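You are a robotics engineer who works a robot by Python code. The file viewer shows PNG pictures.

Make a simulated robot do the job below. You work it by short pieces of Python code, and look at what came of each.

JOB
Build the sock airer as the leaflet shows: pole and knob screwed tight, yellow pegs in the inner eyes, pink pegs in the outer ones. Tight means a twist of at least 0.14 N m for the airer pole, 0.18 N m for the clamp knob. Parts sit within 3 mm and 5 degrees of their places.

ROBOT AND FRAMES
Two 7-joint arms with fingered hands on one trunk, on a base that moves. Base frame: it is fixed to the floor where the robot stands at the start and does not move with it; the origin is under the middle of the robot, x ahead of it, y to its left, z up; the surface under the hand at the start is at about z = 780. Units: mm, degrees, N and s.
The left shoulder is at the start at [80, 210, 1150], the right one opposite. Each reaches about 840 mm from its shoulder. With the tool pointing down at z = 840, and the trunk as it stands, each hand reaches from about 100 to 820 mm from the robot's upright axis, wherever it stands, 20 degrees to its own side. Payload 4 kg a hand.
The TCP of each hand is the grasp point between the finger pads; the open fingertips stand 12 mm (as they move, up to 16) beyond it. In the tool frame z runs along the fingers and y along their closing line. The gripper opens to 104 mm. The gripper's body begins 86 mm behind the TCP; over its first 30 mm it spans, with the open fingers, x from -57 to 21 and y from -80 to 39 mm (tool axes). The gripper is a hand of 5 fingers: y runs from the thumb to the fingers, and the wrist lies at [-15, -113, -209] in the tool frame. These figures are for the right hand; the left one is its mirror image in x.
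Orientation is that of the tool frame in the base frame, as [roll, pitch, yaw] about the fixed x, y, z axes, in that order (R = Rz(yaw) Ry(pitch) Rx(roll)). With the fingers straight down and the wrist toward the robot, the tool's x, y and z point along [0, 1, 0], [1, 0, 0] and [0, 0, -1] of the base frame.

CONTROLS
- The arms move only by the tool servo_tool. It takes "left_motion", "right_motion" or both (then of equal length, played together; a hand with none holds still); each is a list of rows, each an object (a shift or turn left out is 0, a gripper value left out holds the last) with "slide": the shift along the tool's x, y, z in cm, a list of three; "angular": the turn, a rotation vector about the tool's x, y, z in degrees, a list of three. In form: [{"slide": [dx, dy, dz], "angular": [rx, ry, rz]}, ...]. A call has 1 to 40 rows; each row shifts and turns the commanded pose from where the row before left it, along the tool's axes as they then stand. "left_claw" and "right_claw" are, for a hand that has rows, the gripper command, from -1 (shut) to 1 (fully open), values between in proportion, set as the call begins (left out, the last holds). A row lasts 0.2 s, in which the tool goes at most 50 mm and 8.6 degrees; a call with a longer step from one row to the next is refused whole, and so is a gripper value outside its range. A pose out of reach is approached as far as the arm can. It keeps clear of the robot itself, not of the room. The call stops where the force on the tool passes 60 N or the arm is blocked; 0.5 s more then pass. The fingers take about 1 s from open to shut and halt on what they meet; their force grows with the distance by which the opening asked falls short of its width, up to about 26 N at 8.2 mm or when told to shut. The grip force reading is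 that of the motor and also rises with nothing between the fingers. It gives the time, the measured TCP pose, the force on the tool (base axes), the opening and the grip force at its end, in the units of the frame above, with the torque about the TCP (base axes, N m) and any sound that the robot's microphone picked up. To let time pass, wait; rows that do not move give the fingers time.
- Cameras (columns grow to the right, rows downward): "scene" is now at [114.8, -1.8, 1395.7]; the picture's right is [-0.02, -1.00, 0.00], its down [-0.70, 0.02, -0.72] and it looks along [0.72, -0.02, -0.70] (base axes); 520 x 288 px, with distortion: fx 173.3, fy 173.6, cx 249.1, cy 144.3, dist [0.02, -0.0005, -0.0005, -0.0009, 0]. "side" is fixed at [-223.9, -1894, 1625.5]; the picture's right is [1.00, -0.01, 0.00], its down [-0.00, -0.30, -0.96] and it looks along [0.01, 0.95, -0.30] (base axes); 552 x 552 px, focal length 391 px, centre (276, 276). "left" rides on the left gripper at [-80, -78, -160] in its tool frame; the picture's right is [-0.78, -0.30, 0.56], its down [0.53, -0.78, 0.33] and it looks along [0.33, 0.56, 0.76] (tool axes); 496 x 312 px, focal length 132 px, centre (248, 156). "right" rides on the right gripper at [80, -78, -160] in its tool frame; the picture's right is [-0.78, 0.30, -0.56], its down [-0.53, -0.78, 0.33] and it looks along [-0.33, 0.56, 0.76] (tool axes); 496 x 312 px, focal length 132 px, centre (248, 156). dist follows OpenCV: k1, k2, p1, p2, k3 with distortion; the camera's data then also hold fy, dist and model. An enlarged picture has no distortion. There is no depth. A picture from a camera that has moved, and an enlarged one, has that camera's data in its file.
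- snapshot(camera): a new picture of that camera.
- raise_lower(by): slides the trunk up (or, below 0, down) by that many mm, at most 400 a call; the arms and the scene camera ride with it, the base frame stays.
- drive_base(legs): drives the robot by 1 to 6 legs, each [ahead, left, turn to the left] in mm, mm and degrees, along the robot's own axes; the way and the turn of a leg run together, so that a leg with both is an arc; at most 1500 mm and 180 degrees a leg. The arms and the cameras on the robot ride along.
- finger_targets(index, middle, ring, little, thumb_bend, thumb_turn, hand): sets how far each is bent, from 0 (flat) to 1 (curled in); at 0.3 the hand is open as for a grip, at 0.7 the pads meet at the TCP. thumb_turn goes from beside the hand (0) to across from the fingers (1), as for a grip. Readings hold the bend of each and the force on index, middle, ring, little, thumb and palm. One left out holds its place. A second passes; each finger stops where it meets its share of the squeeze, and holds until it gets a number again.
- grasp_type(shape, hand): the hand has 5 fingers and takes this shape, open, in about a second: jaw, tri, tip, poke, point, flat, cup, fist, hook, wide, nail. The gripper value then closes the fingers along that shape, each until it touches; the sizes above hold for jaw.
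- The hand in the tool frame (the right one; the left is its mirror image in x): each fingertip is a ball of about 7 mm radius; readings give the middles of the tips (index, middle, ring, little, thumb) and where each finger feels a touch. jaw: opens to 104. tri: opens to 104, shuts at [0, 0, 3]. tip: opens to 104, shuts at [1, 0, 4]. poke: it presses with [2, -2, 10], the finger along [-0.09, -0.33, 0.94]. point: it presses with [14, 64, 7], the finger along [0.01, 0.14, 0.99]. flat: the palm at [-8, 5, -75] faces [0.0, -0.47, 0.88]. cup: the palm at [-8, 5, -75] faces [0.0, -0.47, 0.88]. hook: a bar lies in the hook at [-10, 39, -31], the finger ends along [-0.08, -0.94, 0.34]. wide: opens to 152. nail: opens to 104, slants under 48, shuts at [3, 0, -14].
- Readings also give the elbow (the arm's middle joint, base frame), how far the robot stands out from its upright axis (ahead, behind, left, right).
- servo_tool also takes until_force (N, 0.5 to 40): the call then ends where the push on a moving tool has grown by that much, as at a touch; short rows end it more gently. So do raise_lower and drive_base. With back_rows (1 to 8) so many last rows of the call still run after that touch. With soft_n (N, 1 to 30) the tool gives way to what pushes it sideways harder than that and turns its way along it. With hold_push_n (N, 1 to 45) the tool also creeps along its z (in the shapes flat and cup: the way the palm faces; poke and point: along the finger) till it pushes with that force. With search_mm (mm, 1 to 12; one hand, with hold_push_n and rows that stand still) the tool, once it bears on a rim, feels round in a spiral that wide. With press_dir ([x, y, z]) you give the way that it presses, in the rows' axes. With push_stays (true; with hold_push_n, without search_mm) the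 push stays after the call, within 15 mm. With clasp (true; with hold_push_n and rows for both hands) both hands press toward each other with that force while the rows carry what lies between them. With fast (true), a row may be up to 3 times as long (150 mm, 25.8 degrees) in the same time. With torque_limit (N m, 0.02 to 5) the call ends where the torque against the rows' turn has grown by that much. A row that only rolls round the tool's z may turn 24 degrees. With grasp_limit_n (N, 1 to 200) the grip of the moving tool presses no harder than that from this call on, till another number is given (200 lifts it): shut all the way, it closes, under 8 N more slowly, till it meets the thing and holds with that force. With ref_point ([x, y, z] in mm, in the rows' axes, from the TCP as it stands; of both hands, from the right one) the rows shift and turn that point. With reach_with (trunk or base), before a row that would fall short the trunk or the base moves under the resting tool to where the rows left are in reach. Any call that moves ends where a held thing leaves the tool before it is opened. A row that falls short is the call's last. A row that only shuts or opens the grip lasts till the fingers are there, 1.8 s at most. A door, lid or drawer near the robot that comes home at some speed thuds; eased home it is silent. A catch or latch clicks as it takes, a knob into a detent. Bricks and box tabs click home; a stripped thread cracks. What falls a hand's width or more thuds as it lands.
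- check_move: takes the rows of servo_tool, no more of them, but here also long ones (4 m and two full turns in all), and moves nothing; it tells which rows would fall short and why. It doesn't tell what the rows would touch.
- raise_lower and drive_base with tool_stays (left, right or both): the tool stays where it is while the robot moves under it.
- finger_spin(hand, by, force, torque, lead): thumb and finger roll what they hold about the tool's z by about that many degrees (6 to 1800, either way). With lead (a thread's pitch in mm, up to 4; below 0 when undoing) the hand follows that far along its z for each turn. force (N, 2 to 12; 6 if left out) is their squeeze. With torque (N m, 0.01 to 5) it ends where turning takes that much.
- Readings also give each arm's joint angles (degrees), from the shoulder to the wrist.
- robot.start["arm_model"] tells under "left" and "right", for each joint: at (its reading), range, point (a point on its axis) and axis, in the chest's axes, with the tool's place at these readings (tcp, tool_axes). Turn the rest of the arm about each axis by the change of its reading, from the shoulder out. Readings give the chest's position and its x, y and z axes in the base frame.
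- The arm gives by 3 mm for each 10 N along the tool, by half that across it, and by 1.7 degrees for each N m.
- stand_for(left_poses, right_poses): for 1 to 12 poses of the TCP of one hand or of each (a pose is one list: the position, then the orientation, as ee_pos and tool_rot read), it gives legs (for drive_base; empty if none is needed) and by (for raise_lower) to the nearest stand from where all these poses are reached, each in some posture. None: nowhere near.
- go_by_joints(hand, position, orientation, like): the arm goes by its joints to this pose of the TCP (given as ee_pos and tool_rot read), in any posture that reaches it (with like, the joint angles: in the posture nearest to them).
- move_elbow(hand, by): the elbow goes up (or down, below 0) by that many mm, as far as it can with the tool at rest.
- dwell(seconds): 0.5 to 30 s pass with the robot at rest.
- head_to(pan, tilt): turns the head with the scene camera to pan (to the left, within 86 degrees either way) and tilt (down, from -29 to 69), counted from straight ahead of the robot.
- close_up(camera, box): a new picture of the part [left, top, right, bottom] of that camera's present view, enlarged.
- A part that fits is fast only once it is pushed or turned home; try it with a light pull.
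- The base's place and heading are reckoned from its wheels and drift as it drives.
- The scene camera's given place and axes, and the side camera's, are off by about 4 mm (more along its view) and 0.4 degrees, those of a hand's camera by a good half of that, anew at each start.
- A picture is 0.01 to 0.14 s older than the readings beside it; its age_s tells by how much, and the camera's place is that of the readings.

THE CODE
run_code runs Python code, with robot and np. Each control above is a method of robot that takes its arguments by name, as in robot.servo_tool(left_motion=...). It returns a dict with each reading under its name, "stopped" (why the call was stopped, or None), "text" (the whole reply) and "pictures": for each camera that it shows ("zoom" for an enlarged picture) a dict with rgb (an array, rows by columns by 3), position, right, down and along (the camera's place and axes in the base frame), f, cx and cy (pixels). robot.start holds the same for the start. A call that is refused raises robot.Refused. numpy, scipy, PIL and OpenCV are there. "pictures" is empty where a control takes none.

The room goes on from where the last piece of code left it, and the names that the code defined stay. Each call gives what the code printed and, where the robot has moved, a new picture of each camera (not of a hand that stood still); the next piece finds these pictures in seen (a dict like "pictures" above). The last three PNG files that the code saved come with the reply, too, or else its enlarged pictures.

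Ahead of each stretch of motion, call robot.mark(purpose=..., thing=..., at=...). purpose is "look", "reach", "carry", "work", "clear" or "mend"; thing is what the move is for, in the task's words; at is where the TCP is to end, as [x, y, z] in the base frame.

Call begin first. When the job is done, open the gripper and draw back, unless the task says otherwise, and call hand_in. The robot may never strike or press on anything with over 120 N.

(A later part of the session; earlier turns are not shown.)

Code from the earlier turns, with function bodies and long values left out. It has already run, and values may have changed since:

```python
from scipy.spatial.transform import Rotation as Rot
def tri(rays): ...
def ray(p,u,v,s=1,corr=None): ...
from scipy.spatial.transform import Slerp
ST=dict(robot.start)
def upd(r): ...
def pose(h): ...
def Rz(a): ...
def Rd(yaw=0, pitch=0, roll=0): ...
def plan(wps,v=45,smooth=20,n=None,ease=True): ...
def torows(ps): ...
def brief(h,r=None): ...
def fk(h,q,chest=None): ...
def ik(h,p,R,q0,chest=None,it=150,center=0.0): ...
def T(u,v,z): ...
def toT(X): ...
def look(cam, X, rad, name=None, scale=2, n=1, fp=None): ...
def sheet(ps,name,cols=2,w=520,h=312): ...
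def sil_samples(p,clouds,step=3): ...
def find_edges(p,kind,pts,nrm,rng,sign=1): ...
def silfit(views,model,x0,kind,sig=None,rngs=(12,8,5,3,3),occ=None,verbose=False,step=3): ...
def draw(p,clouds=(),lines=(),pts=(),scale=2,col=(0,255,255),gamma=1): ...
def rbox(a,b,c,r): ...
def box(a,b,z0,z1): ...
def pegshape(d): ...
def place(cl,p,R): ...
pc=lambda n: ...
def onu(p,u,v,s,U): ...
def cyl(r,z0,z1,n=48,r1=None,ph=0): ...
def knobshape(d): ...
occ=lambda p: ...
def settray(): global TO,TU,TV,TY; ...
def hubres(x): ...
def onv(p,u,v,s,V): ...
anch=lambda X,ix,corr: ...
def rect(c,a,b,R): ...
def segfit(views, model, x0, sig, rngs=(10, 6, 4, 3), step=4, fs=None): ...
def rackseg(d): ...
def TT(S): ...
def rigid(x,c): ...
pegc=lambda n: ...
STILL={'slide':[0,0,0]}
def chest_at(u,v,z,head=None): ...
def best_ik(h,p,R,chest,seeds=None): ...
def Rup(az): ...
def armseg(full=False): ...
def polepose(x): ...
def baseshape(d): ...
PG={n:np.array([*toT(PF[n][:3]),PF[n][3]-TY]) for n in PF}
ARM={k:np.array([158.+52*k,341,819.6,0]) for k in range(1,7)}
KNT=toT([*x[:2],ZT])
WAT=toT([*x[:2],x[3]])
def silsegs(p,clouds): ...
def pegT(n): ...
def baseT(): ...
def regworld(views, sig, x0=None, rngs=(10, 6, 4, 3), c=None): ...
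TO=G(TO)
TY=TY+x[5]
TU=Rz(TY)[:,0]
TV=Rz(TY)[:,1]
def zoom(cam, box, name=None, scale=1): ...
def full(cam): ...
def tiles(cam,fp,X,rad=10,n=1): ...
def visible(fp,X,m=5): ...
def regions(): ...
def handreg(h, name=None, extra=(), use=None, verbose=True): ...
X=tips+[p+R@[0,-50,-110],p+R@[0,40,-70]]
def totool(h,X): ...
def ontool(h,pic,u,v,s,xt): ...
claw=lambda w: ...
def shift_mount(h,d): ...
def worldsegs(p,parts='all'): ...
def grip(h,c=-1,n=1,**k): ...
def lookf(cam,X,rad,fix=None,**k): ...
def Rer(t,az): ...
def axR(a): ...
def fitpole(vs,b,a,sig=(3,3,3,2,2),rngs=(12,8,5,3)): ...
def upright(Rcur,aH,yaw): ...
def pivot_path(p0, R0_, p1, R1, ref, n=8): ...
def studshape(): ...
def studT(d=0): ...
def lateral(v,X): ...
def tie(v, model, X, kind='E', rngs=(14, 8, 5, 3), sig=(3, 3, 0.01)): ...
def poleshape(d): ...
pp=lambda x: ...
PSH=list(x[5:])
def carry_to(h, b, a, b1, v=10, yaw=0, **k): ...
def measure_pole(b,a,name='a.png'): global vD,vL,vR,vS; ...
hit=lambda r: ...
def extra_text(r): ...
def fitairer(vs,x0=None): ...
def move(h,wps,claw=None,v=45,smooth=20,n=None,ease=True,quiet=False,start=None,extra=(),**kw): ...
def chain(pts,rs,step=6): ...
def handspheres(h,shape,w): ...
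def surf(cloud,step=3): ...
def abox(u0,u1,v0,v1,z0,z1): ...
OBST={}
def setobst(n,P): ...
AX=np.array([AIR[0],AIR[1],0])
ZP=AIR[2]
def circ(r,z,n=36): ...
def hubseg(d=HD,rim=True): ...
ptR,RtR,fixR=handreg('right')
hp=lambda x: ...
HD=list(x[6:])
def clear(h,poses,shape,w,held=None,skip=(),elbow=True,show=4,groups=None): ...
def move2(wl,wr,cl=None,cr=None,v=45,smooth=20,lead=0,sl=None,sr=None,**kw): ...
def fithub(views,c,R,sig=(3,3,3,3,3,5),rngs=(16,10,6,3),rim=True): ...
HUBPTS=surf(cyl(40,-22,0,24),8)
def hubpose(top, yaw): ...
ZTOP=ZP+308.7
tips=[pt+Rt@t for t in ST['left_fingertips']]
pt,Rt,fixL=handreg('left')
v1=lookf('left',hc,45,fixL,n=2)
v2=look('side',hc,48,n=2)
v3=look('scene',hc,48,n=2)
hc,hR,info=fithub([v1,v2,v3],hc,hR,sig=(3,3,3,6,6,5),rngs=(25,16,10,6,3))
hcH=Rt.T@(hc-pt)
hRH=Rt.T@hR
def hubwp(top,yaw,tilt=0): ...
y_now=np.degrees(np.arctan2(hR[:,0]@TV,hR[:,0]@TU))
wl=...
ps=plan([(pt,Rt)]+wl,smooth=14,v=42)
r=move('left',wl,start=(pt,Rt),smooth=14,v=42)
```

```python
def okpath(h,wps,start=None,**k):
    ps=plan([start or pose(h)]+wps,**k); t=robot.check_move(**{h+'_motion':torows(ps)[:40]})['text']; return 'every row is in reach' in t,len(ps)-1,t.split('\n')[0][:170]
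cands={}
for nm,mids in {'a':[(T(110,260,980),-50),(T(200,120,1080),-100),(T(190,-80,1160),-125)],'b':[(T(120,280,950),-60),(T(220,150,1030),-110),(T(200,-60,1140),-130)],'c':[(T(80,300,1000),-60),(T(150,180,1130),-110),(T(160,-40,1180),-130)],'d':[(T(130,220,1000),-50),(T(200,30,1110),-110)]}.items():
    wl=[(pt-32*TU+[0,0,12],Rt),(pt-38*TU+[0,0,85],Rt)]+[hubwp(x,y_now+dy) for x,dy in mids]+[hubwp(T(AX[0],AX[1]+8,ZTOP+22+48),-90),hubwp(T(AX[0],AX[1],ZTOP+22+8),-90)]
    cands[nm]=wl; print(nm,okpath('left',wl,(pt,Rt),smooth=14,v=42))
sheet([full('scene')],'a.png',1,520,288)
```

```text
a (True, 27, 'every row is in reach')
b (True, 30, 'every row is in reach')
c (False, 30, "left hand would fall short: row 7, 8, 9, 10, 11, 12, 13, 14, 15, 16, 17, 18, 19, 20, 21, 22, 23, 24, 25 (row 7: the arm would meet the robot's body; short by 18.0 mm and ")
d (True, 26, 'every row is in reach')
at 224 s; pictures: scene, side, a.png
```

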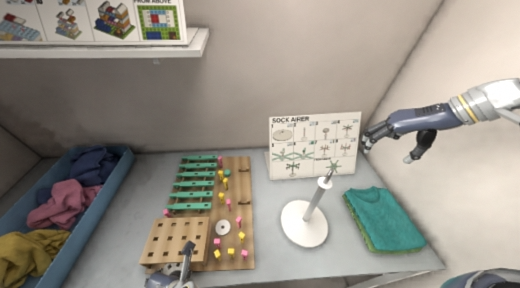

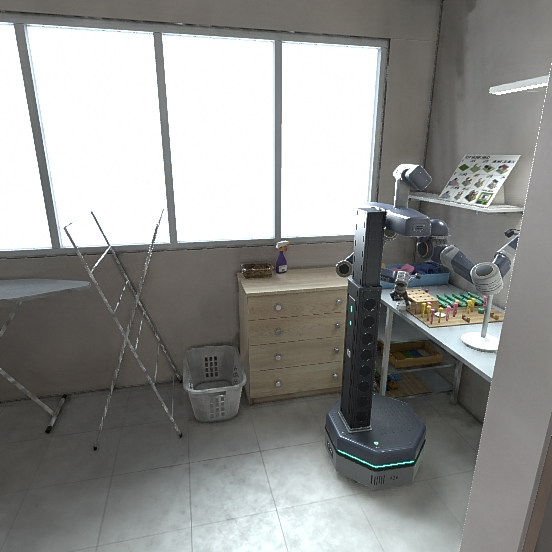

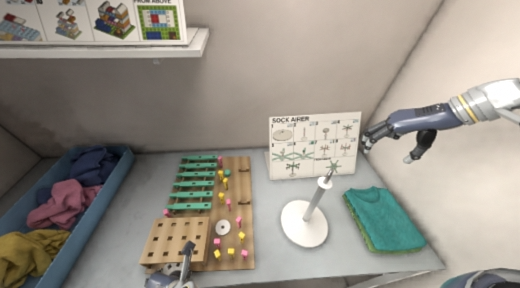

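```python
wl=cands['d']; ps=plan([(pt,Rt)]+wl,smooth=14,v=42)
o=clear('left',ps,'tri',82,held=HUBPTS@hRH.T+hcH,show=6)
assert o[0][1][0]>5
r=move('left',wl,start=(pt,Rt),smooth=14,v=42); print(ST['left_fingertips'],r.get('left_touch'))
pt,Rt=pose('left'); ptR,RtR,fixR=handreg('right')
hc=pt+Rt@hcH; hR=Rt@hRH
X=[hc,T(AX[0],AX[1],ZP+250)]
v1=lookf('right',X,42,fixR,n=2); v2=look('side',X,42,n=2); v3=look('scene',X,42,n=2); v4=look('left',X,42,n=2)
POLEC=lambda: place(poleshape(PSH),T(AX[0],AX[1],ZP),np.eye(3))
sheet([draw(v,POLEC(),lines=hubseg(HD)@hR.T+hc,scale=1) for v in (v1,v2,v3,v4)],'a.png')
```

```text
clear: [('pole', (8.0, 'held', 26)), ('rack', (11.4, 'index', 0)), ('table', (12.0, 'held', 0)), ('Y1', (80.5, 'thumbtip', 0)), ('P2', (92.1, 'thumb', 0)), ('Y2', (97.0, 'arm', 15))]
26 rows; err [-3.85 -1.2   2.31] [-0.45  0.12 -0.07]
left t 229.8 pos [751.5, -261.7, 1148.9] rot [179.1, 12.6, 60.1] F [0.4, -0.1, -0.5] T [0.01, -0.02, 0.01] open 79.5 grip 14.9 ff [0.8, 10.6, 0.0, 0.0, 11.4, 0.1] q [-71.4, 65.9, 28.8, 84.8, -22.6, -103.3, -0.4] elbow [497.1, -120.5, 1109.2] stopped None
  > left joints allow a turn about the tool's z of: [120.0, -90.0]
[[-8.0, 45.5, 6.1], [9.1, 45.7, 3.7], [24.6, -4.0, -65.8], [37.6, -6.1, -69.7], [0.7, -42.2, 4.3]] [[-7.5, 39.9, -0.9], [8.0, 41.4, 3.9], None, None, [-0.5, -37.6, 4.6]]
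right true-read [0.27 0.27 0.23] [-0.09  0.15  0.17] in tool [-0.16  0.35 -0.23] {'n': [558, 620, 774, 463, 209], 'med': 0.28, 'sd': array([0.22, 0.19, 0.35, 0.03, 0.03, 0.01])}
at 230 s; pictures: scene, left, side, a.png
```

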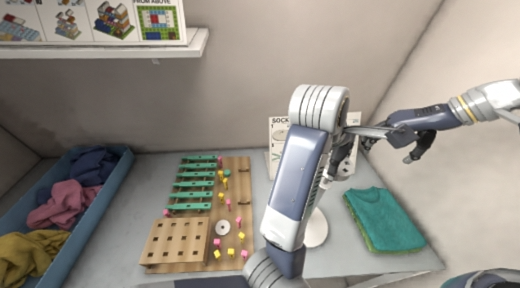

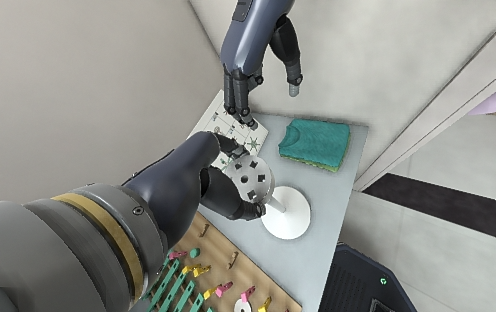

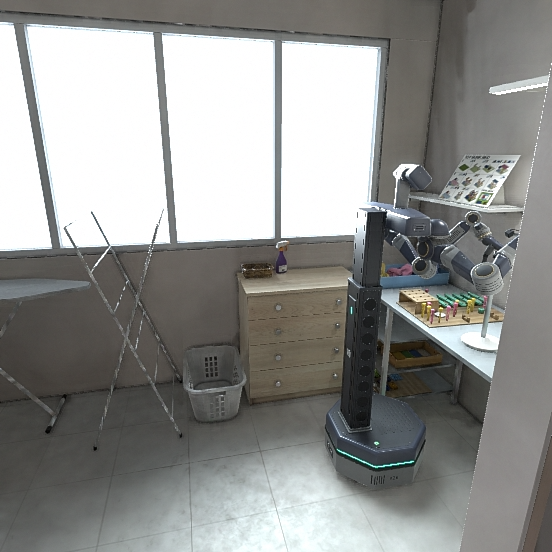

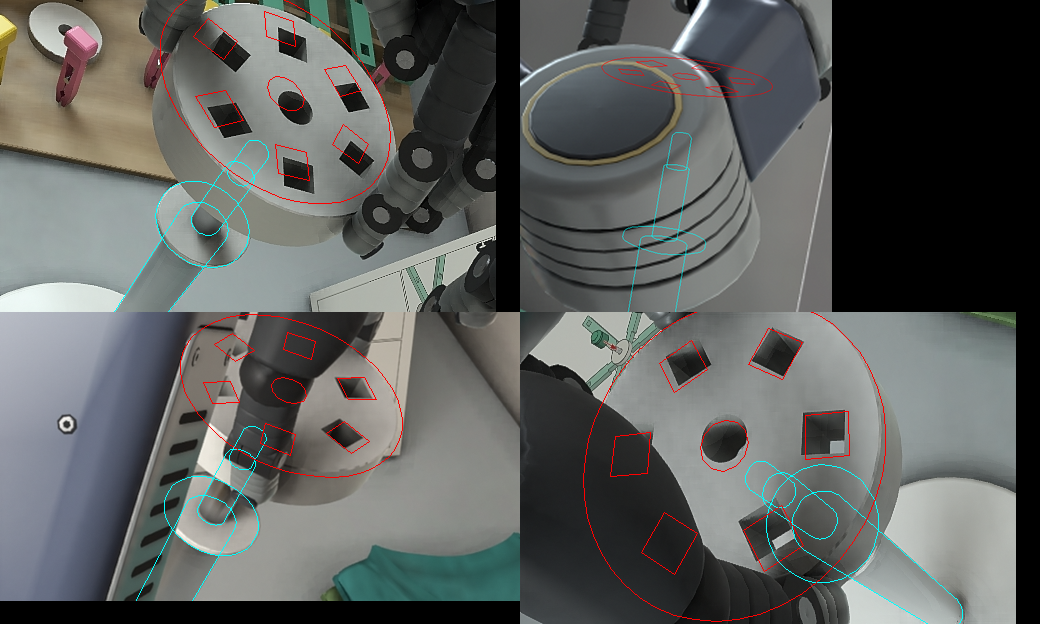

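```python
pt,Rt,fixL=handreg('left','b.png'); v4['fix']=fixL
c,res=tri([ray(v1,294,107),ray(v4,724-520,438-312)]); print(toT(c),res)
hc,hR,info=fithub([v1,v3,v4],c,hR,sig=(2,2,2,6,6,5),rngs=(16,10,6,3)); print('top centre - axis',toT(hc)-[*AX[:2],ZTOP],'lean',np.degrees([hR[:,2]@TU,hR[:,2]@TV]),'az',np.degrees(np.arctan2(hR[:,0]@TV,hR[:,0]@TU)),info)
hcH=Rt.T@(hc-pt); hRH=Rt.T@hR; print(hcH,hRH[:,2])
sheet([draw(v,POLEC(),lines=hubseg(HD)@hR.T+hc,scale=1) for v in (v1,v3,v4)],'a.png')
```

```text
left true-read [ 1.11  0.3  -0.08] [-0.04 -0.04 -0.06] in tool [ 0.82  0.81 -0.09] {'n': [800, 679, 161], 'med': 0.16, 'sd': array([0.51, 0.47, 0.39, 0.07, 0.08, 0.02])}
[ 146.05 -204.11 1151.17] [0.08985746991248768, 0.08985746991248443]
top centre - axis [ 0.53 -2.05 28.9 ] lean [ 1.3  -0.03] az -92.57114074833176 {'n': [310, 196, 302], 'med': 0.57, 'sd': array([0.06, 0.05, 0.07, 0.14, 0.14, 0.13])}
[ 3.85  2.72 -2.79] [-0.2   0.03 -0.98]
at 230 s; pictures: b.png, a.png
```

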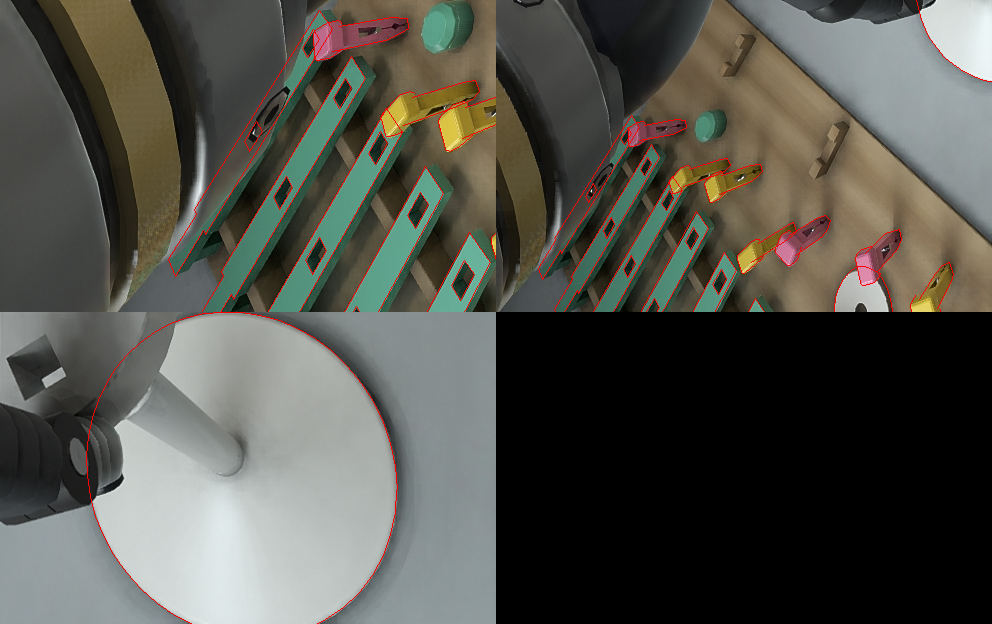

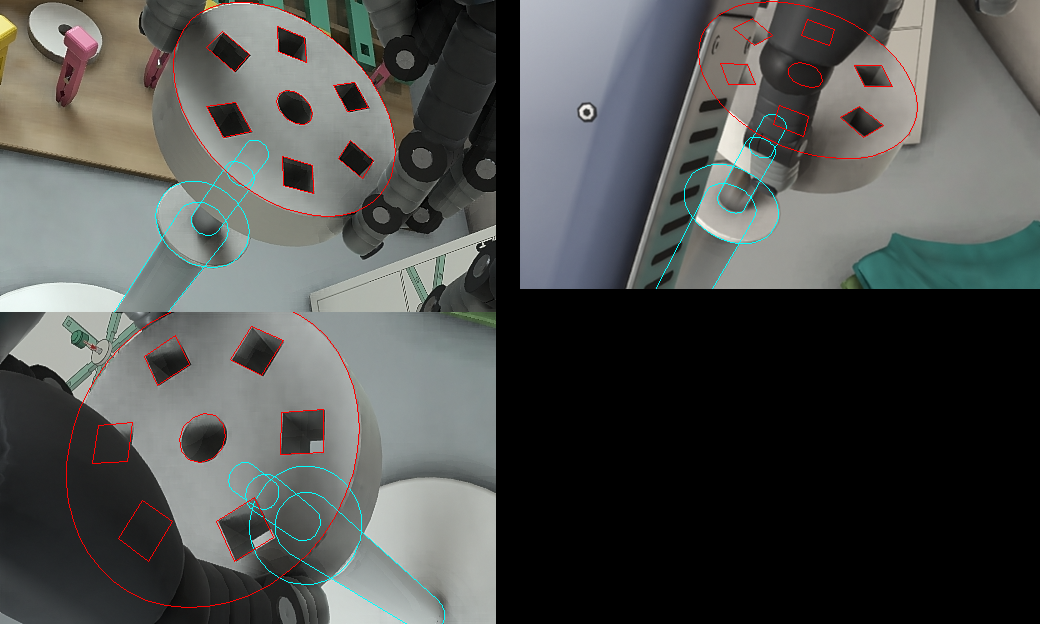

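```python
def hubgoal(z,dyaw=0,du=0,dv=0):
    Q=Rz(dyaw)@axR(hR[:,2]).T; return T(AX[0]+du,AX[1]+dv,z)+Q@(pt-hc),Q@Rt
def hubmeasure(hc,hR,name='a.png'):
    global pt,Rt,fixL,fixR,v1,v3,v4
    pt,Rt,fixL=handreg('left',verbose=False); ptR,RtR,fixR=handreg('right',verbose=False)
    X=[hc,T(AX[0],AX[1],ZP+245)]
    v1=lookf('right',X,42,fixR,n=2); v3=look('scene',X,42,n=2); v4=lookf('left',X,42,fixL,n=2)
    hc,hR,info=fithub([v1,v3,v4],hc,hR,sig=(2,2,2,6,6,5),rngs=(20,12,6,3))
    print('top centre - axis',toT(hc)-[*AX[:2],ZP+250.5+22],'lean',np.degrees([hR[:,2]@TU,hR[:,2]@TV]),'az',np.degrees(np.arctan2(hR[:,0]@TV,hR[:,0]@TU)),info['n'],info['med'])
    sheet([draw(v,POLEC(),lines=hubseg(HD)@hR.T+hc,scale=1) for v in (v1,v3,v4)],name); return hc,hR
w1=hubgoal(ZTOP+22+2,2.5); w2=hubgoal(ZTOP+22-14,2.5)
r=move('left',[w1,w2],start=(pt,Rt),v=3,smooth=0,ease=False,until_force=3); print(r.get('left_touch'))
p,R=pose('left'); hc,hR=hubmeasure(p+R@hcH,R@hRH)
hcH=Rt.T@(hc-pt); hRH=Rt.T@hR
```

```text
11 rows; err [-2.59  0.45 -2.01] [ 0.27  0.3  -0.19]
left t 232.7 pos [749.3, -259.2, 1125.8] rot [178.4, 11.7, 62.2] F [-0.2, 0.3, -0.9] T [0.05, 0.01, 0.01] open 79.1 grip 15.3 ff [1.8, 10.1, 0.0, 0.0, 12.0, 0.0] q [-72.8, 61.5, 28.7, 87.3, -23.2, -100.7, 1.8] elbow [486.4, -111.4, 1091.6] stopped None
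  > left joints allow a turn about the tool's z of: [130.0, -100.0]
[[-6.9, 39.9, -0.2], [9.2, 42.9, 4.3], None, None, [1.2, -36.6, 2.6]]
top centre - axis [-1.18  0.   43.75] lean [-0.39 -1.35] az -90.86268942131053 [337, 212, 323] 0.54
at 233 s; pictures: scene, left, side, a.png
```

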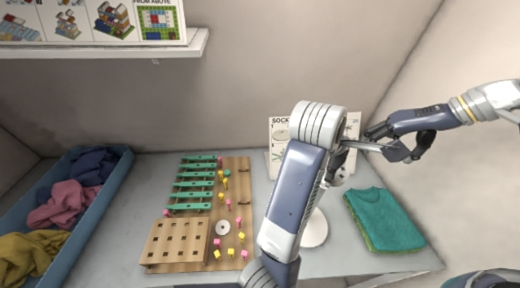

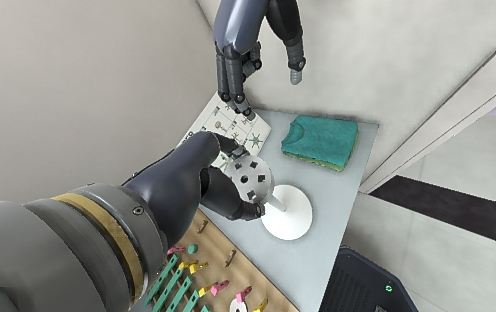

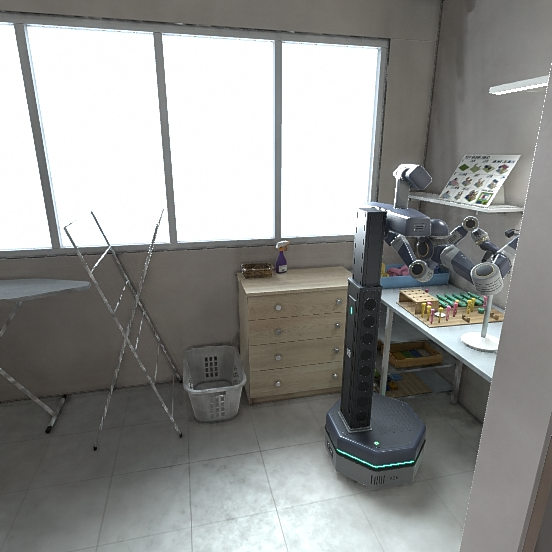

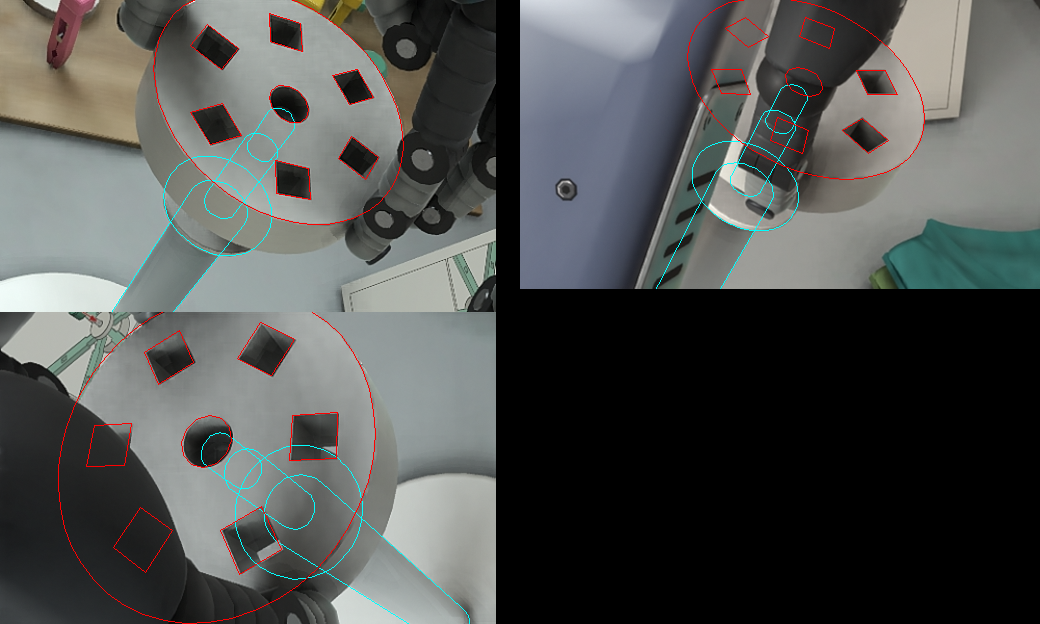

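```python
zs=ZP+250.5+22
w1=hubgoal(zs+41,0.8); w2=hubgoal(zs-2,0.8)
r=move('left',[w1,w2],start=(pt,Rt),v=3,smooth=0,ease=False,until_force=3); print(r.get('left_touch'))
p,R=pose('left'); hc,hR=hubmeasure(p+R@hcH,R@hRH)
hcH=Rt.T@(hc-pt); hRH=Rt.T@hR
```

```text
18 rows; err [ 1.3  -1.47  8.87] [0.17 0.   0.22]
left t 236.6 pos [752.7, -260.3, 1089.1] rot [178.0, 12.8, 63.1] F [-3.0, -0.3, -1.2] T [0.03, 0.04, 0.03] open 79.2 grip 14.8 ff [1.6, 9.4, 0.0, 0.0, 13.1, 0.1] q [-74.3, 55.9, 31.6, 89.1, -21.3, -95.7, 2.6] elbow [474.4, -97.9, 1067.1] stopped stopped in row 17 (left hand): the force on the tool changed by as much as was asked; the commanded pose now lies on the row's line, as far along as the tool got
  > left joints allow a turn about the tool's z of: [140.0, -110.0]
  > stopped in row 17 (left hand): the force on the tool changed by as much as was asked; the commanded pose now lies on the row's line, as far along as the tool got
[[-7.5, 39.9, 0.3], [8.5, 40.9, 4.2], None, None, [1.5, -36.8, 3.5]]
top centre - axis [0.31 0.11 5.71] lean [0.59 0.52] az -90.07735797921985 [397, 288, 339] 0.48
at 237 s; pictures: scene, left, side, a.png
```

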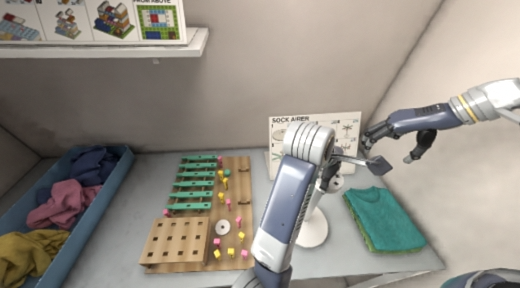

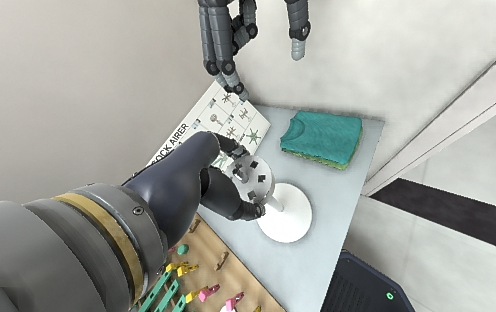

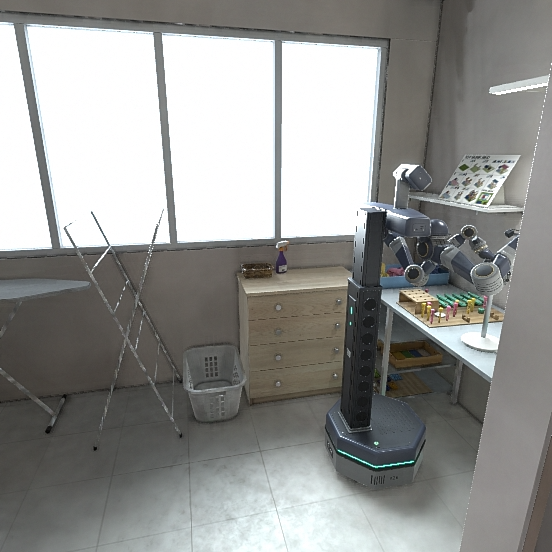

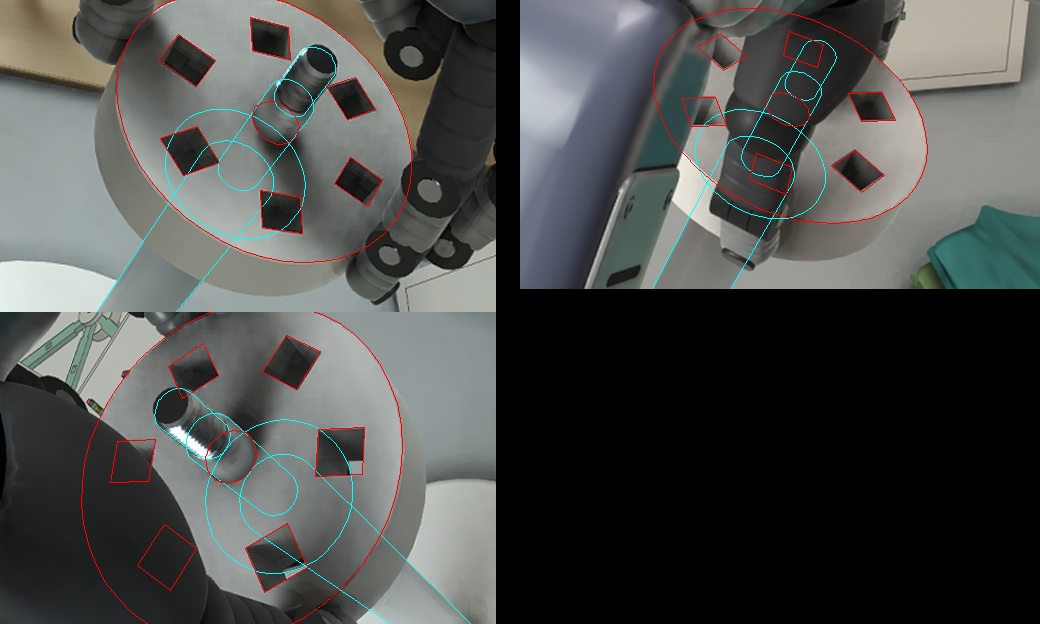

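```python
p,R=pose('left')
r=move('left',[(p+[-1.3,-0.1,-1.5],R),(p+[-1.3,-0.1,-8],R)],v=1.5,smooth=0,ease=False,until_force=3.5); print(r.get('left_touch'))
p,R=pose('left'); hc,hR=hubmeasure(p+R@hcH,R@hRH)
hcH=Rt.T@(hc-pt); hRH=Rt.T@hR
```

```text
6 rows; err [-0.9  0.2  2.7] [-0.27 -0.08  0.04]
left t 238.5 pos [750.5, -260.2, 1083.8] rot [177.8, 13.0, 63.1] F [1.2, -0.8, 0.6] T [-0.01, 0.02, 0.0] open 78.2 grip 14.8 ff [2.1, 9.8, 0.1, 0.0, 11.6, 0.0] q [-74.6, 54.9, 31.6, 89.6, -21.0, -95.2, 2.8] elbow [467.5, -97.5, 1060.7] stopped stopped in row 6 (left hand): the force on the tool changed by as much as was asked; the commanded pose now lies on the row's line, as far along as the tool got
  > left joints allow a turn about the tool's z of: [140.0, -110.0]
  > stopped in row 6 (left hand): the force on the tool changed by as much as was asked; the commanded pose now lies on the row's line, as far along as the tool got
[[-6.8, 39.6, 0.9], [8.6, 41.6, 2.7], None, None, [-0.1, -37.1, 3.1]]
top centre - axis [-0.54  0.56  0.99] lean [0.47 0.11] az -89.39100900293019 [402, 285, 344] 0.72
at 239 s; pictures: scene, left, side, a.png
```

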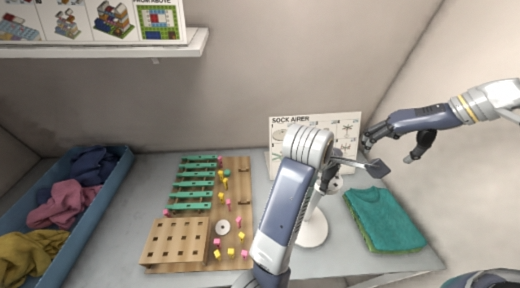

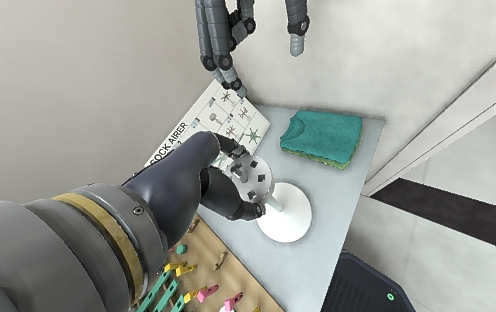

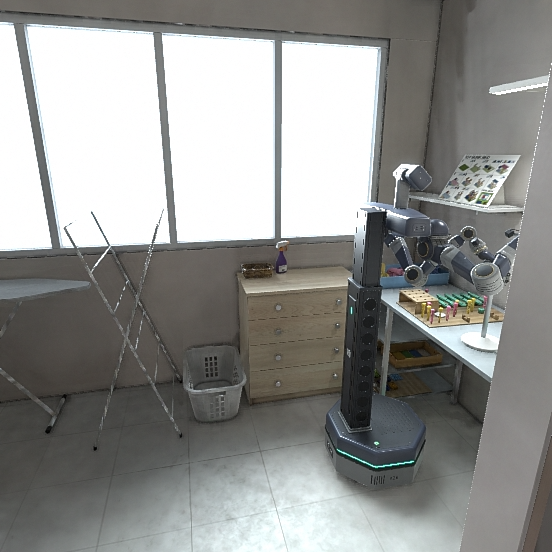

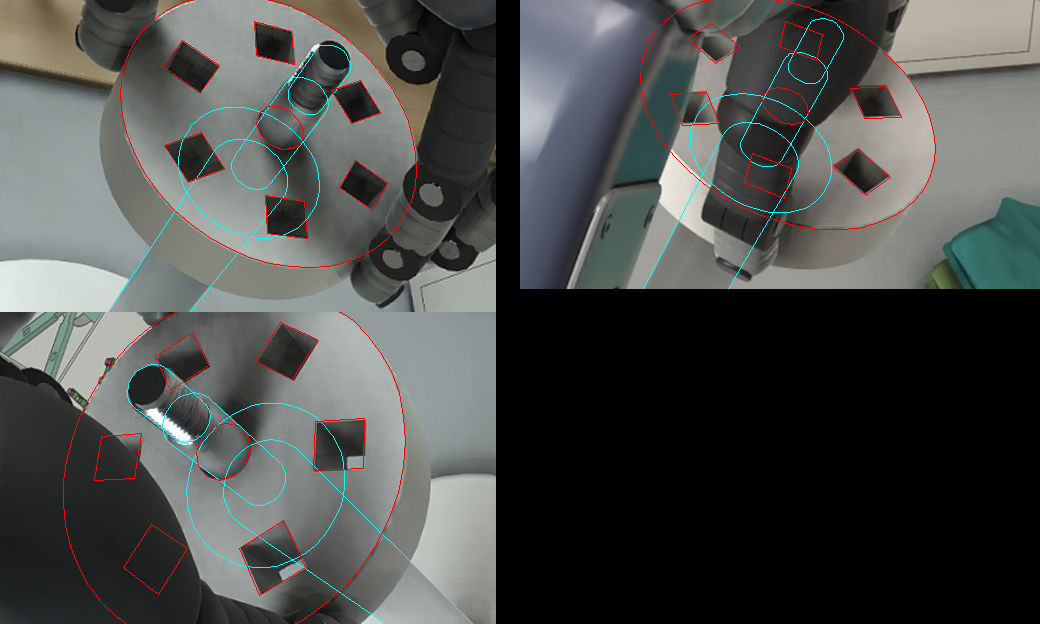

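```python
ZH=ZP+250.5+22   # top of the hub
setobst('hub',surf(cyl(40,ZH-22,ZH,24))+AX)
GX=60.0   # grip this far from the tenon
def armgrasp(k,dz=0,gx=None):
    x=ARM[k]; return T(x[0],x[1]-(gx or GX),x[2]-5+3.2+dz),Rd(TY)
for k in (1,2,6):
    g,Rg=armgrasp(k); print(k,end=' '); clear('left',[(g+[0,0,s],Rg) for s in range(0,70,5)],'tri',34,elbow=False,skip=['A%d'%j for j in range(1,k+1)])
parkR=(T(-105,-345,1065),Rd(TY+20,35))
pr,Rr=pose('right')
wr=[(T(60,-380,1150),Rd(TY+45,15)),parkR]
print(okpath('right',wr)); clear('right',plan([(pr,Rr)]+wr),'tri',70)
p,R=pose('left'); g,Rg=armgrasp(1)
for mids in ([(T(190,-60,1150),Rd(TY-30)),(T(225,200,1000),Rd(TY-5))],[(T(220,-30,1140),Rd(TY-30)),(T(260,220,1000),Rd(TY-5))]):
    wl=[(p+[0,0,45],R),(p+[0,0,75],R)]+mids+[(g+[0,0,110],Rg),(g+[0,0,60],Rg)]
    print(okpath('left',wl)); clear('left',plan([(p,R)]+wl)[1:],'tri',100,show=6)
sheet([full('scene')],'a.png',1,520,288)
```

```text
1 clear: [('A2', (2.5, 'fingers', 0)), ('rails', (11.5, 'fingers', 0)), ('rack', (13.1, 'thumb', 0)), ('P6', (17.2, 'curled', 0))]
2 clear: [('A3', (2.5, 'fingers', 0)), ('rails', (11.5, 'fingers', 0)), ('table', (19.7, 'thumbtip', 0)), ('P6', (45.6, 'thumb', 0))]
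6 clear: [('rails', (11.9, 'fingers', 0)), ('wall', (12.8, 'fingers', 0)), ('table', (19.7, 'thumbtip', 0)), ('P5', (101.9, 'camera', 0))]
(False, 9, 'right hand would fall short: row 6, 7, 8, 9 (row 6: joint 1, 6 at its end (1 is at the shoulder); short by 43.0 mm and 7.0 degrees; another posture of the arm reaches the')
clear: [('hub', (84.5, 'indextip', 0)), ('rwall', (86.6, 'wrist', 4)), ('pole', (88.6, 'indextip', 0)), ('table', (154.9, 'arm', 9))]
(True, 17, 'every row is in reach')
clear: [('rack', (7.1, 'thumbtip', 16)), ('hub', (9.2, 'fingers', 0)), ('pole', (16.4, 'curled', 0)), ('P6', (21.4, 'thumbtip', 16)), ('A2', (46.2, 'indextip', 16)), ('A3', (56.9, 'indextip', 16))]
(True, 18, 'every row is in reach')
clear: [('rack', (7.1, 'thumbtip', 17)), ('hub', (8.9, 'fingers', 0)), ('pole', (16.2, 'curled', 0)), ('P6', (21.4, 'thumbtip', 17)), ('A2', (46.2, 'indextip', 17)), ('A3', (56.9, 'indextip', 17))]
at 239 s; pictures: scene, side, a.png
```

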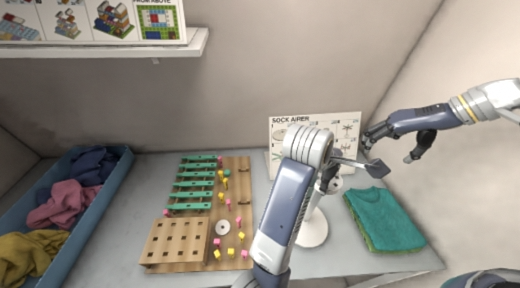

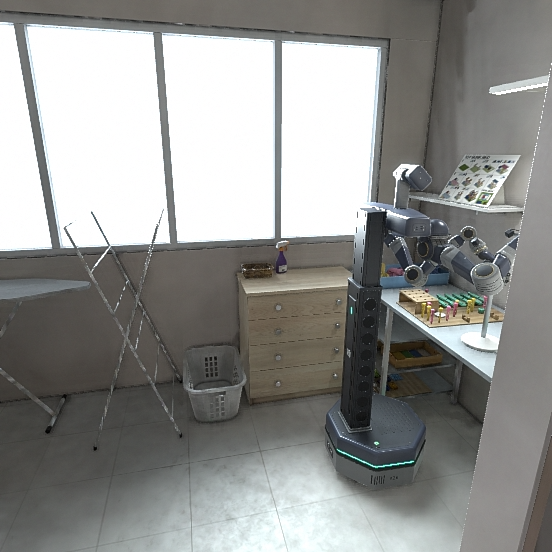

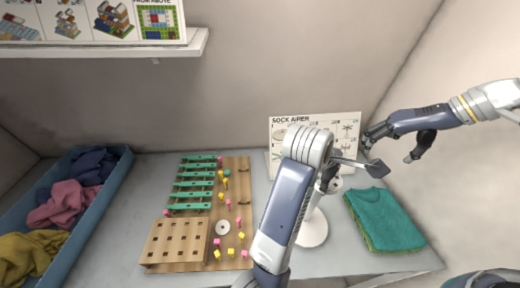

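```python
opts={}
for nm,wr in {'a':[(T(80,-340,1080),Rd(TY+35,20)),(T(-90,-300,1010),Rd(TY+10,40))],'b':[(T(100,-380,1050),Rd(TY+30,25)),(T(-80,-340,990),Rd(TY+15,45))],'c':[(T(120,-380,1000),Rd(TY+20,30)),(T(-40,-380,950),Rd(TY+15,50))],'d':[(T(60,-330,1020),Rd(TY+20,30)),(T(-100,-300,1000),Rd(TY+0,30))],'e':[(T(100,-400,1000),Rd(TY+30,20)),(T(20,-400,920),Rd(TY+25,40))]}.items():
    opts[nm]=wr; p_,R_=wr[-1]; print(nm,okpath('right',wr),'cam',toT(p_+R_@[80,-78,-160]).round(0),'wrist',toT(p_+R_@[-15,-113,-209]).round(0)); clear('right',plan([(pr,Rr)]+wr),'tri',70)
sheet([full('scene')],'a.png',1,520,288)
```

```text
a (False, 11, 'right hand would fall short: row 7, 8, 9, 10, 11 (row 7: joint 1, 6 at its end (1 is at the shoulder); short by 11.0 mm and 2.0 degrees; the last pose is in reach with th') cam [-264. -249. 1082.] wrist [-305. -353. 1097.]
clear: [('hub', (59.4, 'indextip', 4)), ('pole', (82.8, 'indextip', 2)), ('rwall', (103.2, 'arm', 0)), ('table', (145.8, 'arm', 9))]
b (False, 12, 'right hand would fall short: row 9, 10, 11, 12 (row 9: joint 1, 6 at its end (1 is at the shoulder); short by 36.0 mm and 4.0 degrees; another posture of the arm reaches ') cam [-263. -306. 1048.] wrist [-296. -413. 1058.]
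clear: [('hub', (72.8, 'indextip', 3)), ('pole', (88.5, 'indextip', 1)), ('rwall', (101.0, 'wrist', 6)), ('table', (144.4, 'arm', 11))]
c (False, 12, 'right hand would fall short: row 10, 11, 12 (row 10: joint 1, 6 at its end (1 is at the shoulder); short by 9.0 mm and 1.0 degrees; another posture of the arm reaches the') cam [-228. -347.  993.] wrist [-261. -455.  998.]
clear: [('hub', (67.9, 'indextip', 3)), ('pole', (88.0, 'indextip', 1)), ('rwall', (103.2, 'arm', 0)), ('table', (132.7, 'thumbtip', 12))]
d (False, 12, 'right hand would fall short: row 9, 10, 11, 12 (row 9: joint 1, 6 at its end (1 is at the shoulder); short by 46.0 mm and 5.0 degrees; another posture of the arm reaches ') cam [-248. -220. 1100.] wrist [-302. -315. 1124.]
clear: [('hub', (49.1, 'indextip', 4)), ('pole', (74.1, 'indextip', 5)), ('rwall', (103.2, 'arm', 0)), ('table', (146.5, 'arm', 9))]
e (False, 10, 'right hand would fall short: row 10 (row 10: joint 1, 6 at its end (1 is at the shoulder); short by 4.0 mm and 1.0 degrees; another posture of the arm reaches the last po') cam [-161. -396.  992.] wrist [-174. -507. 1007.]
clear: [('hub', (71.3, 'indextip', 2)), ('rwall', (79.8, 'wrist', 9)), ('pole', (88.5, 'indextip', 1)), ('table', (101.9, 'thumbtip', 10))]
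at 239 s; pictures: scene, side, a.png
```

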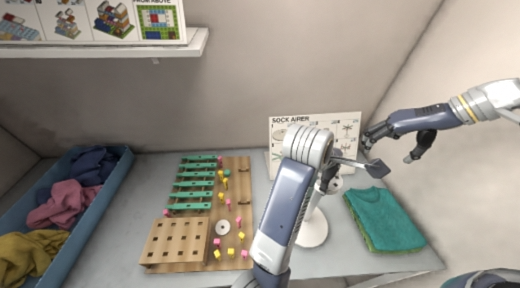

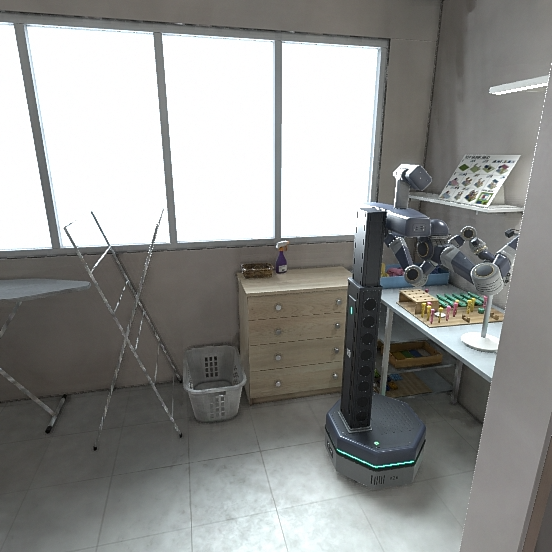

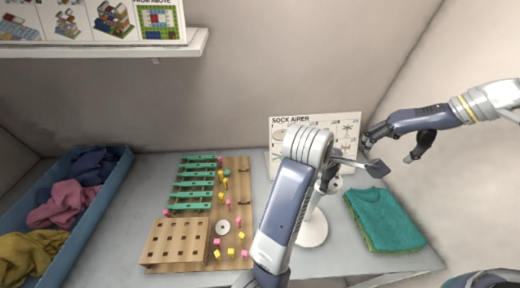

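```python
for nm,wr in {'f':[(T(150,-360,1020),Rd(TY+30,20)),(T(70,-350,890),Rd(TY+10,50))],'g':[(T(170,-360,1000),Rd(TY+20,20)),(T(120,-330,900),Rd(TY+0,40)),(T(0,-300,900),Rd(TY+0,55))],'h':[(T(170,-350,1000),Rd(TY+10,20)),(T(100,-330,920),Rd(TY-5,35)),(T(-60,-290,950),Rd(TY-5,50))]}.items():
    opts[nm]=wr; p_,R_=wr[-1]; print(nm,okpath('right',wr),'cam',toT(p_+R_@[80,-78,-160]).round(0),'wrist',toT(p_+R_@[-15,-113,-209]).round(0)); clear('right',plan([(pr,Rr)]+wr),'tri',70)
    q=ST['right_joint angles']
    for a_,B in plan([(pr,Rr)]+wr): q,e,pts=ik('right',a_,B,q)
    print(q.round(0),toT(pts[3]).round(0))
sheet([full('scene')],'a.png',1,520,288)
```

```text
f (True, 12, 'every row is in reach') cam [-114. -301.  933.] wrist [-157. -405.  938.]
clear: [('hub', (63.7, 'indextip', 3)), ('table', (67.0, 'thumbtip', 12)), ('pole', (87.4, 'indextip', 1)), ('base', (102.6, 'thumbtip', 12))]
[ 107.  -12.  -15.   94.   82. -102.  -98.] [-143. -106.  957.]
g (False, 14, 'right hand would fall short: row 11 (row 11: the arm would meet the other arm; short by 38.0 mm and 7.0 degrees; another posture of the arm reaches the last pose; with re') cam [-176. -220.  928.] wrist [-236. -315.  927.]
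clear: [('hub', (66.1, 'indextip', 3)), ('table', (74.9, 'thumbtip', 14)), ('base', (85.8, 'thumbtip', 11)), ('pole', (87.7, 'indextip', 1))]
[ 107.  -26.    7.  101.   89. -114. -105.] [-117.  -45.  985.]
h (False, 16, 'right hand would fall short: row 11 (row 11: the arm would meet the other arm; short by 21.0 mm and 4.0 degrees; the last pose is in reach with the trunk moved by 100.0 m') cam [-225. -195.  993.] wrist [-293. -285.  998.]
clear: [('hub', (65.7, 'indextip', 3)), ('pole', (87.6, 'indextip', 1)), ('rwall', (103.2, 'arm', 0)), ('table', (109.7, 'thumbtip', 12))]
[  92.  -30.   31.  113.  100. -115.  -95.] [-147.  -22.  995.]
at 239 s; pictures: scene, side, a.png
```

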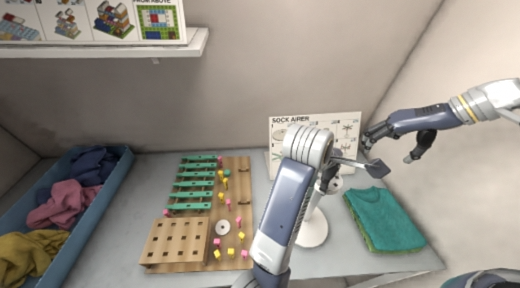

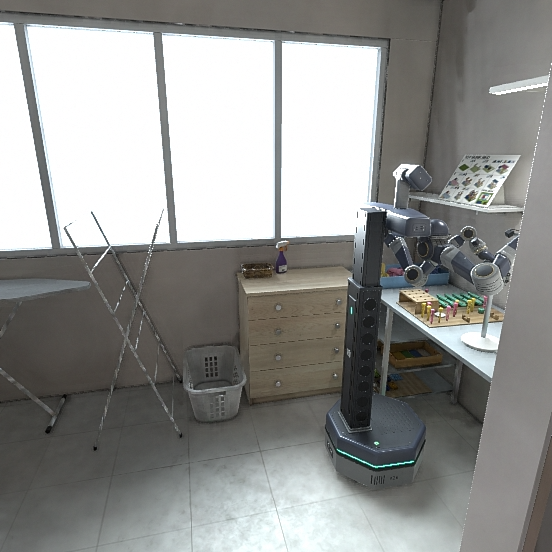

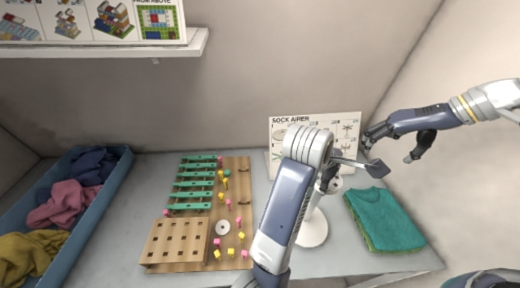

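```python
def simq(h,ps,q0=None,sub=2):
    q=np.array(q0 if q0 is not None else ST[h+'_joint angles'],float); out=[]
    for (a,A),(b,B) in zip(ps[:-1],ps[1:]):
        sl=Slerp([0,1],Rot.from_matrix([A,B]))
        for t in np.arange(1,sub+1)/sub: q,e,pts=ik(h,a+(b-a)*t,sl(t).as_matrix(),q)
        out.append((q.copy(),e,toT(pts[3])))
    return out
q0=[-10.7,-40.7,-20.9,119.1,-55.7,-85.1,132.6]; a0,R0_,_,_=fk('left',q0)
o=simq('left',plan([(a0,R0_)]+cands['d'],smooth=14,v=42),q0); print(o[-1])
def jointpath(h,q1,q0=None,n=20):
    q0=np.array(q0 if q0 is not None else ST[h+'_joint angles'],float); return [fk(h,q0+(np.array(q1)-q0)*t) for t in np.linspace(0,1,n+1)]
parkR=(T(-110,-320,1050),Rd(TY+15,35))
for seed in ([20,-20,-20,120,20,-60,0],[40,-10,-40,120,40,-60,0],[0,-30,0,120,0,-60,0]):
    q,e,pts=ik('right',*parkR,seed); print(q.round(0),round(e),'elbow',toT(pts[3]).round(0),'wrist',toT(pts[5]).round(0))
    J=jointpath('right',q); print([toT(j[0]).round(0) for j in J[::4]]); print('wrist v min',min(toT(j[2][5])[1] for j in J),'elbow v min',min(toT(j[2][3])[1] for j in J))
```

```text
(array([ -71.15,   66.67,   29.72,   83.85,  -23.46, -102.88,   -1.44]), np.float64(0.07554230910049695), array([ -85.15,  -24.63, 1111.68]))
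[ 12. -60.  83. 120. 133. -91. -81.] 0 elbow [-415. -113. 1099.] wrist [-312. -390. 1156.]
[array([ 158., -331., 1165.]), array([ 169., -245., 1214.]), array([ 145., -247., 1211.]), array([  93., -271., 1136.]), array([  -3., -288., 1057.]), array([-110., -320., 1050.])]
wrist v min -458.8459692808401 elbow v min -481.84247369272896
[  10.  -31.  103.  120.  119. -115.  -63.] 0 elbow [-307. -142.  986.] wrist [-312. -390. 1156.]
[array([ 158., -331., 1165.]), array([ 161., -262., 1230.]), array([ 132., -271., 1230.]), array([  85., -294., 1161.]), array([   1., -303., 1079.]), array([-110., -320., 1050.])]
wrist v min -481.2109050279005 elbow v min -481.84247369272896
[ 11. -66.  80. 120. 136. -87. -85.] 0 elbow [-430. -115. 1127.] wrist [-312. -390. 1156.]
[array([ 158., -331., 1165.]), array([ 171., -240., 1212.]), array([ 146., -241., 1208.]), array([  94., -265., 1131.]), array([  -6., -284., 1053.]), array([-110., -320., 1050.])]
wrist v min -454.34312962646067 elbow v min -481.84247369272896
at 239 s; pictures: none, as the robot has not moved
```

```python
def clear1(h,poses,shape,w,skip=(),groups=None,names=None):
    S,G=handspheres(h,shape,w); Mi=Rz(-TY)
    X=np.concatenate([S[:,:3]@R.T+p for p,R in poses]); rr=np.tile(S[:,3],len(poses)); Y=(X-TO)@Mi.T; k=Y[:,2]-rr<900; Y=Y[k]; rr=rr[k]; g=np.tile(G,len(poses))[k]
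    best=(99,None,None)
    for n,t in OBST.items():
        if n in skip or (names and n not in names): continue
        d=t.query(Y,distance_upper_bound=90)[0]-rr; i=d.argmin()
        if d[i]<best[0]: best=(round(float(d[i]),1),n,str(g[i]))
    d=553-0.048*Y[:,1]-Y[:,0]-rr
    if d.min()<best[0]: best=(round(float(d.min()),1),'wall','')
    return best
armsk=['A%d'%k for k in range(1,7)]
near=[n for n in OBST if n in PG or n in('rack','rails','knob','washer')]
for nm,c,w,sh in (('washer',T(WAT[0],WAT[1],797),66,'tip'),('washer',T(WAT[0],WAT[1],797),66,'tri'),('knob',T(KNT[0],KNT[1],806),42,'tip'),('knob',T(KNT[0],KNT[1],806),42,'tri')):
    for h in ('left','right'):
        res=[]
        for yaw in range(-130,131,10):
            for pit in (-10,0,10):
                for rol in (-15,0,15):
                    R=Rd(TY+yaw,pit,rol); b=clear1(h,[(c-s*R[:,2],R) for s in range(0,80,12)],sh,w,skip=[nm],names=near); res.append((b[0],yaw,pit,rol,b[1],b[2]))
        res.sort(reverse=True); print(nm,sh,h,res[:4]); print('     level',[x for x in res if x[2]==0 and x[3]==0][:4])
```

```text
washer tip left [(7.3, 20, 10, 15, 'Y3', 'thumb'), (7.3, 0, 0, 15, 'rack', 'curled'), (7.3, -20, -10, 15, 'P4', 'curled'), (7.1, 10, 10, 15, 'rack', 'curled')]
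     level [(2.2, -50, 0, 0, 'rack', 'thumb'), (2.1, -40, 0, 0, 'rack', 'curled'), (0.4, 130, 0, 0, 'rack', 'index'), (-1.7, 70, 0, 0, 'rack', 'indextip')]
washer tip right [(7.8, 30, 0, 0, 'rack', 'index'), (6.2, 40, 10, 0, 'P3', 'curled'), (6.2, -130, 10, -15, 'P3', 'index'), (6.0, 20, 0, 0, 'P3', 'curled')]
     level [(7.8, 30, 0, 0, 'rack', 'index'), (6.0, 20, 0, 0, 'P3', 'curled'), (4.1, 40, 0, 0, 'rack', 'index'), (3.7, -130, 0, 0, 'rack', 'curled')]
washer tri left [(7.3, 20, 10, 15, 'Y3', 'thumb'), (7.1, 10, 10, 15, 'rack', 'curled'), (6.2, 0, 10, 15, 'P2', 'thumb'), (4.7, 10, 0, 15, 'P4', 'fingers')]
     level [(2.2, -50, 0, 0, 'rack', 'thumb'), (2.1, -40, 0, 0, 'rack', 'curled'), (-2.6, -60, 0, 0, 'rack', 'thumb'), (-3.1, 130, 0, 0, 'rack', 'fingers')]
washer tri right [(6.7, 30, 0, 0, 'rack', 'index'), (6.0, 20, 0, 0, 'P3', 'curled'), (5.6, 40, 10, 0, 'rack', 'index'), (4.3, 10, -10, -15, 'rack', 'palm')]
     level [(6.7, 30, 0, 0, 'rack', 'index'), (6.0, 20, 0, 0, 'P3', 'curled'), (3.7, -130, 0, 0, 'rack', 'curled'), (2.6, 40, 0, 0, 'rack', 'index')]
knob tip left [(14.7, -100, -10, 0, 'Y6', 'thumb'), (13.4, -100, 0, 0, 'P5', 'curled'), (12.2, -110, -10, 0, 'P5', 'thumb'), (10.6, -90, -10, 0, 'Y6', 'thumb')]
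     level [(13.4, -100, 0, 0, 'P5', 'curled'), (10.3, -110, 0, 0, 'P5', 'thumb'), (7.1, -90, 0, 0, 'P5', 'curled'), (3.5, -120, 0, 0, 'P5', 'thumb')]
knob tip right [(13.1, 20, 10, 15, 'P5', 'index'), (12.9, -70, -10, 0, 'Y6', 'thumb'), (11.9, -80, -10, 0, 'Y6', 'curled'), (11.6, -60, 0, -15, 'Y6', 'thumbtip')]
     level [(8.5, -70, 0, 0, 'Y6', 'curled'), (5.0, -60, 0, 0, 'Y6', 'thumb'), (2.0, -80, 0, 0, 'Y6', 'curled'), (1.0, 50, 0, 0, 'P5', 'curled')]
knob tri left [(13.4, -100, 0, 0, 'P5', 'curled'), (12.2, -110, -10, 0, 'P5', 'thumb'), (11.2, -100, -10, 0, 'rails', 'fingers'), (10.3, -110, 0, 0, 'P5', 'thumb')]
     level [(13.4, -100, 0, 0, 'P5', 'curled'), (10.3, -110, 0, 0, 'P5', 'thumb'), (7.1, -90, 0, 0, 'P5', 'curled'), (3.5, -120, 0, 0, 'P5', 'thumb')]
knob tri right [(11.9, -80, -10, 0, 'Y6', 'curled'), (11.6, -60, 0, -15, 'Y6', 'thumbtip'), (11.4, 10, 10, 15, 'Y6', 'thumb'), (10.6, 20, 10, 15, 'P5', 'index')]
     level [(8.5, -70, 0, 0, 'Y6', 'curled'), (5.0, -60, 0, 0, 'Y6', 'thumb'), (2.0, -80, 0, 0, 'Y6', 'curled'), (0.1, 70, 0, 0, 'P5', 'fingers')]
at 239 s; pictures: none, as the robot has not moved
```

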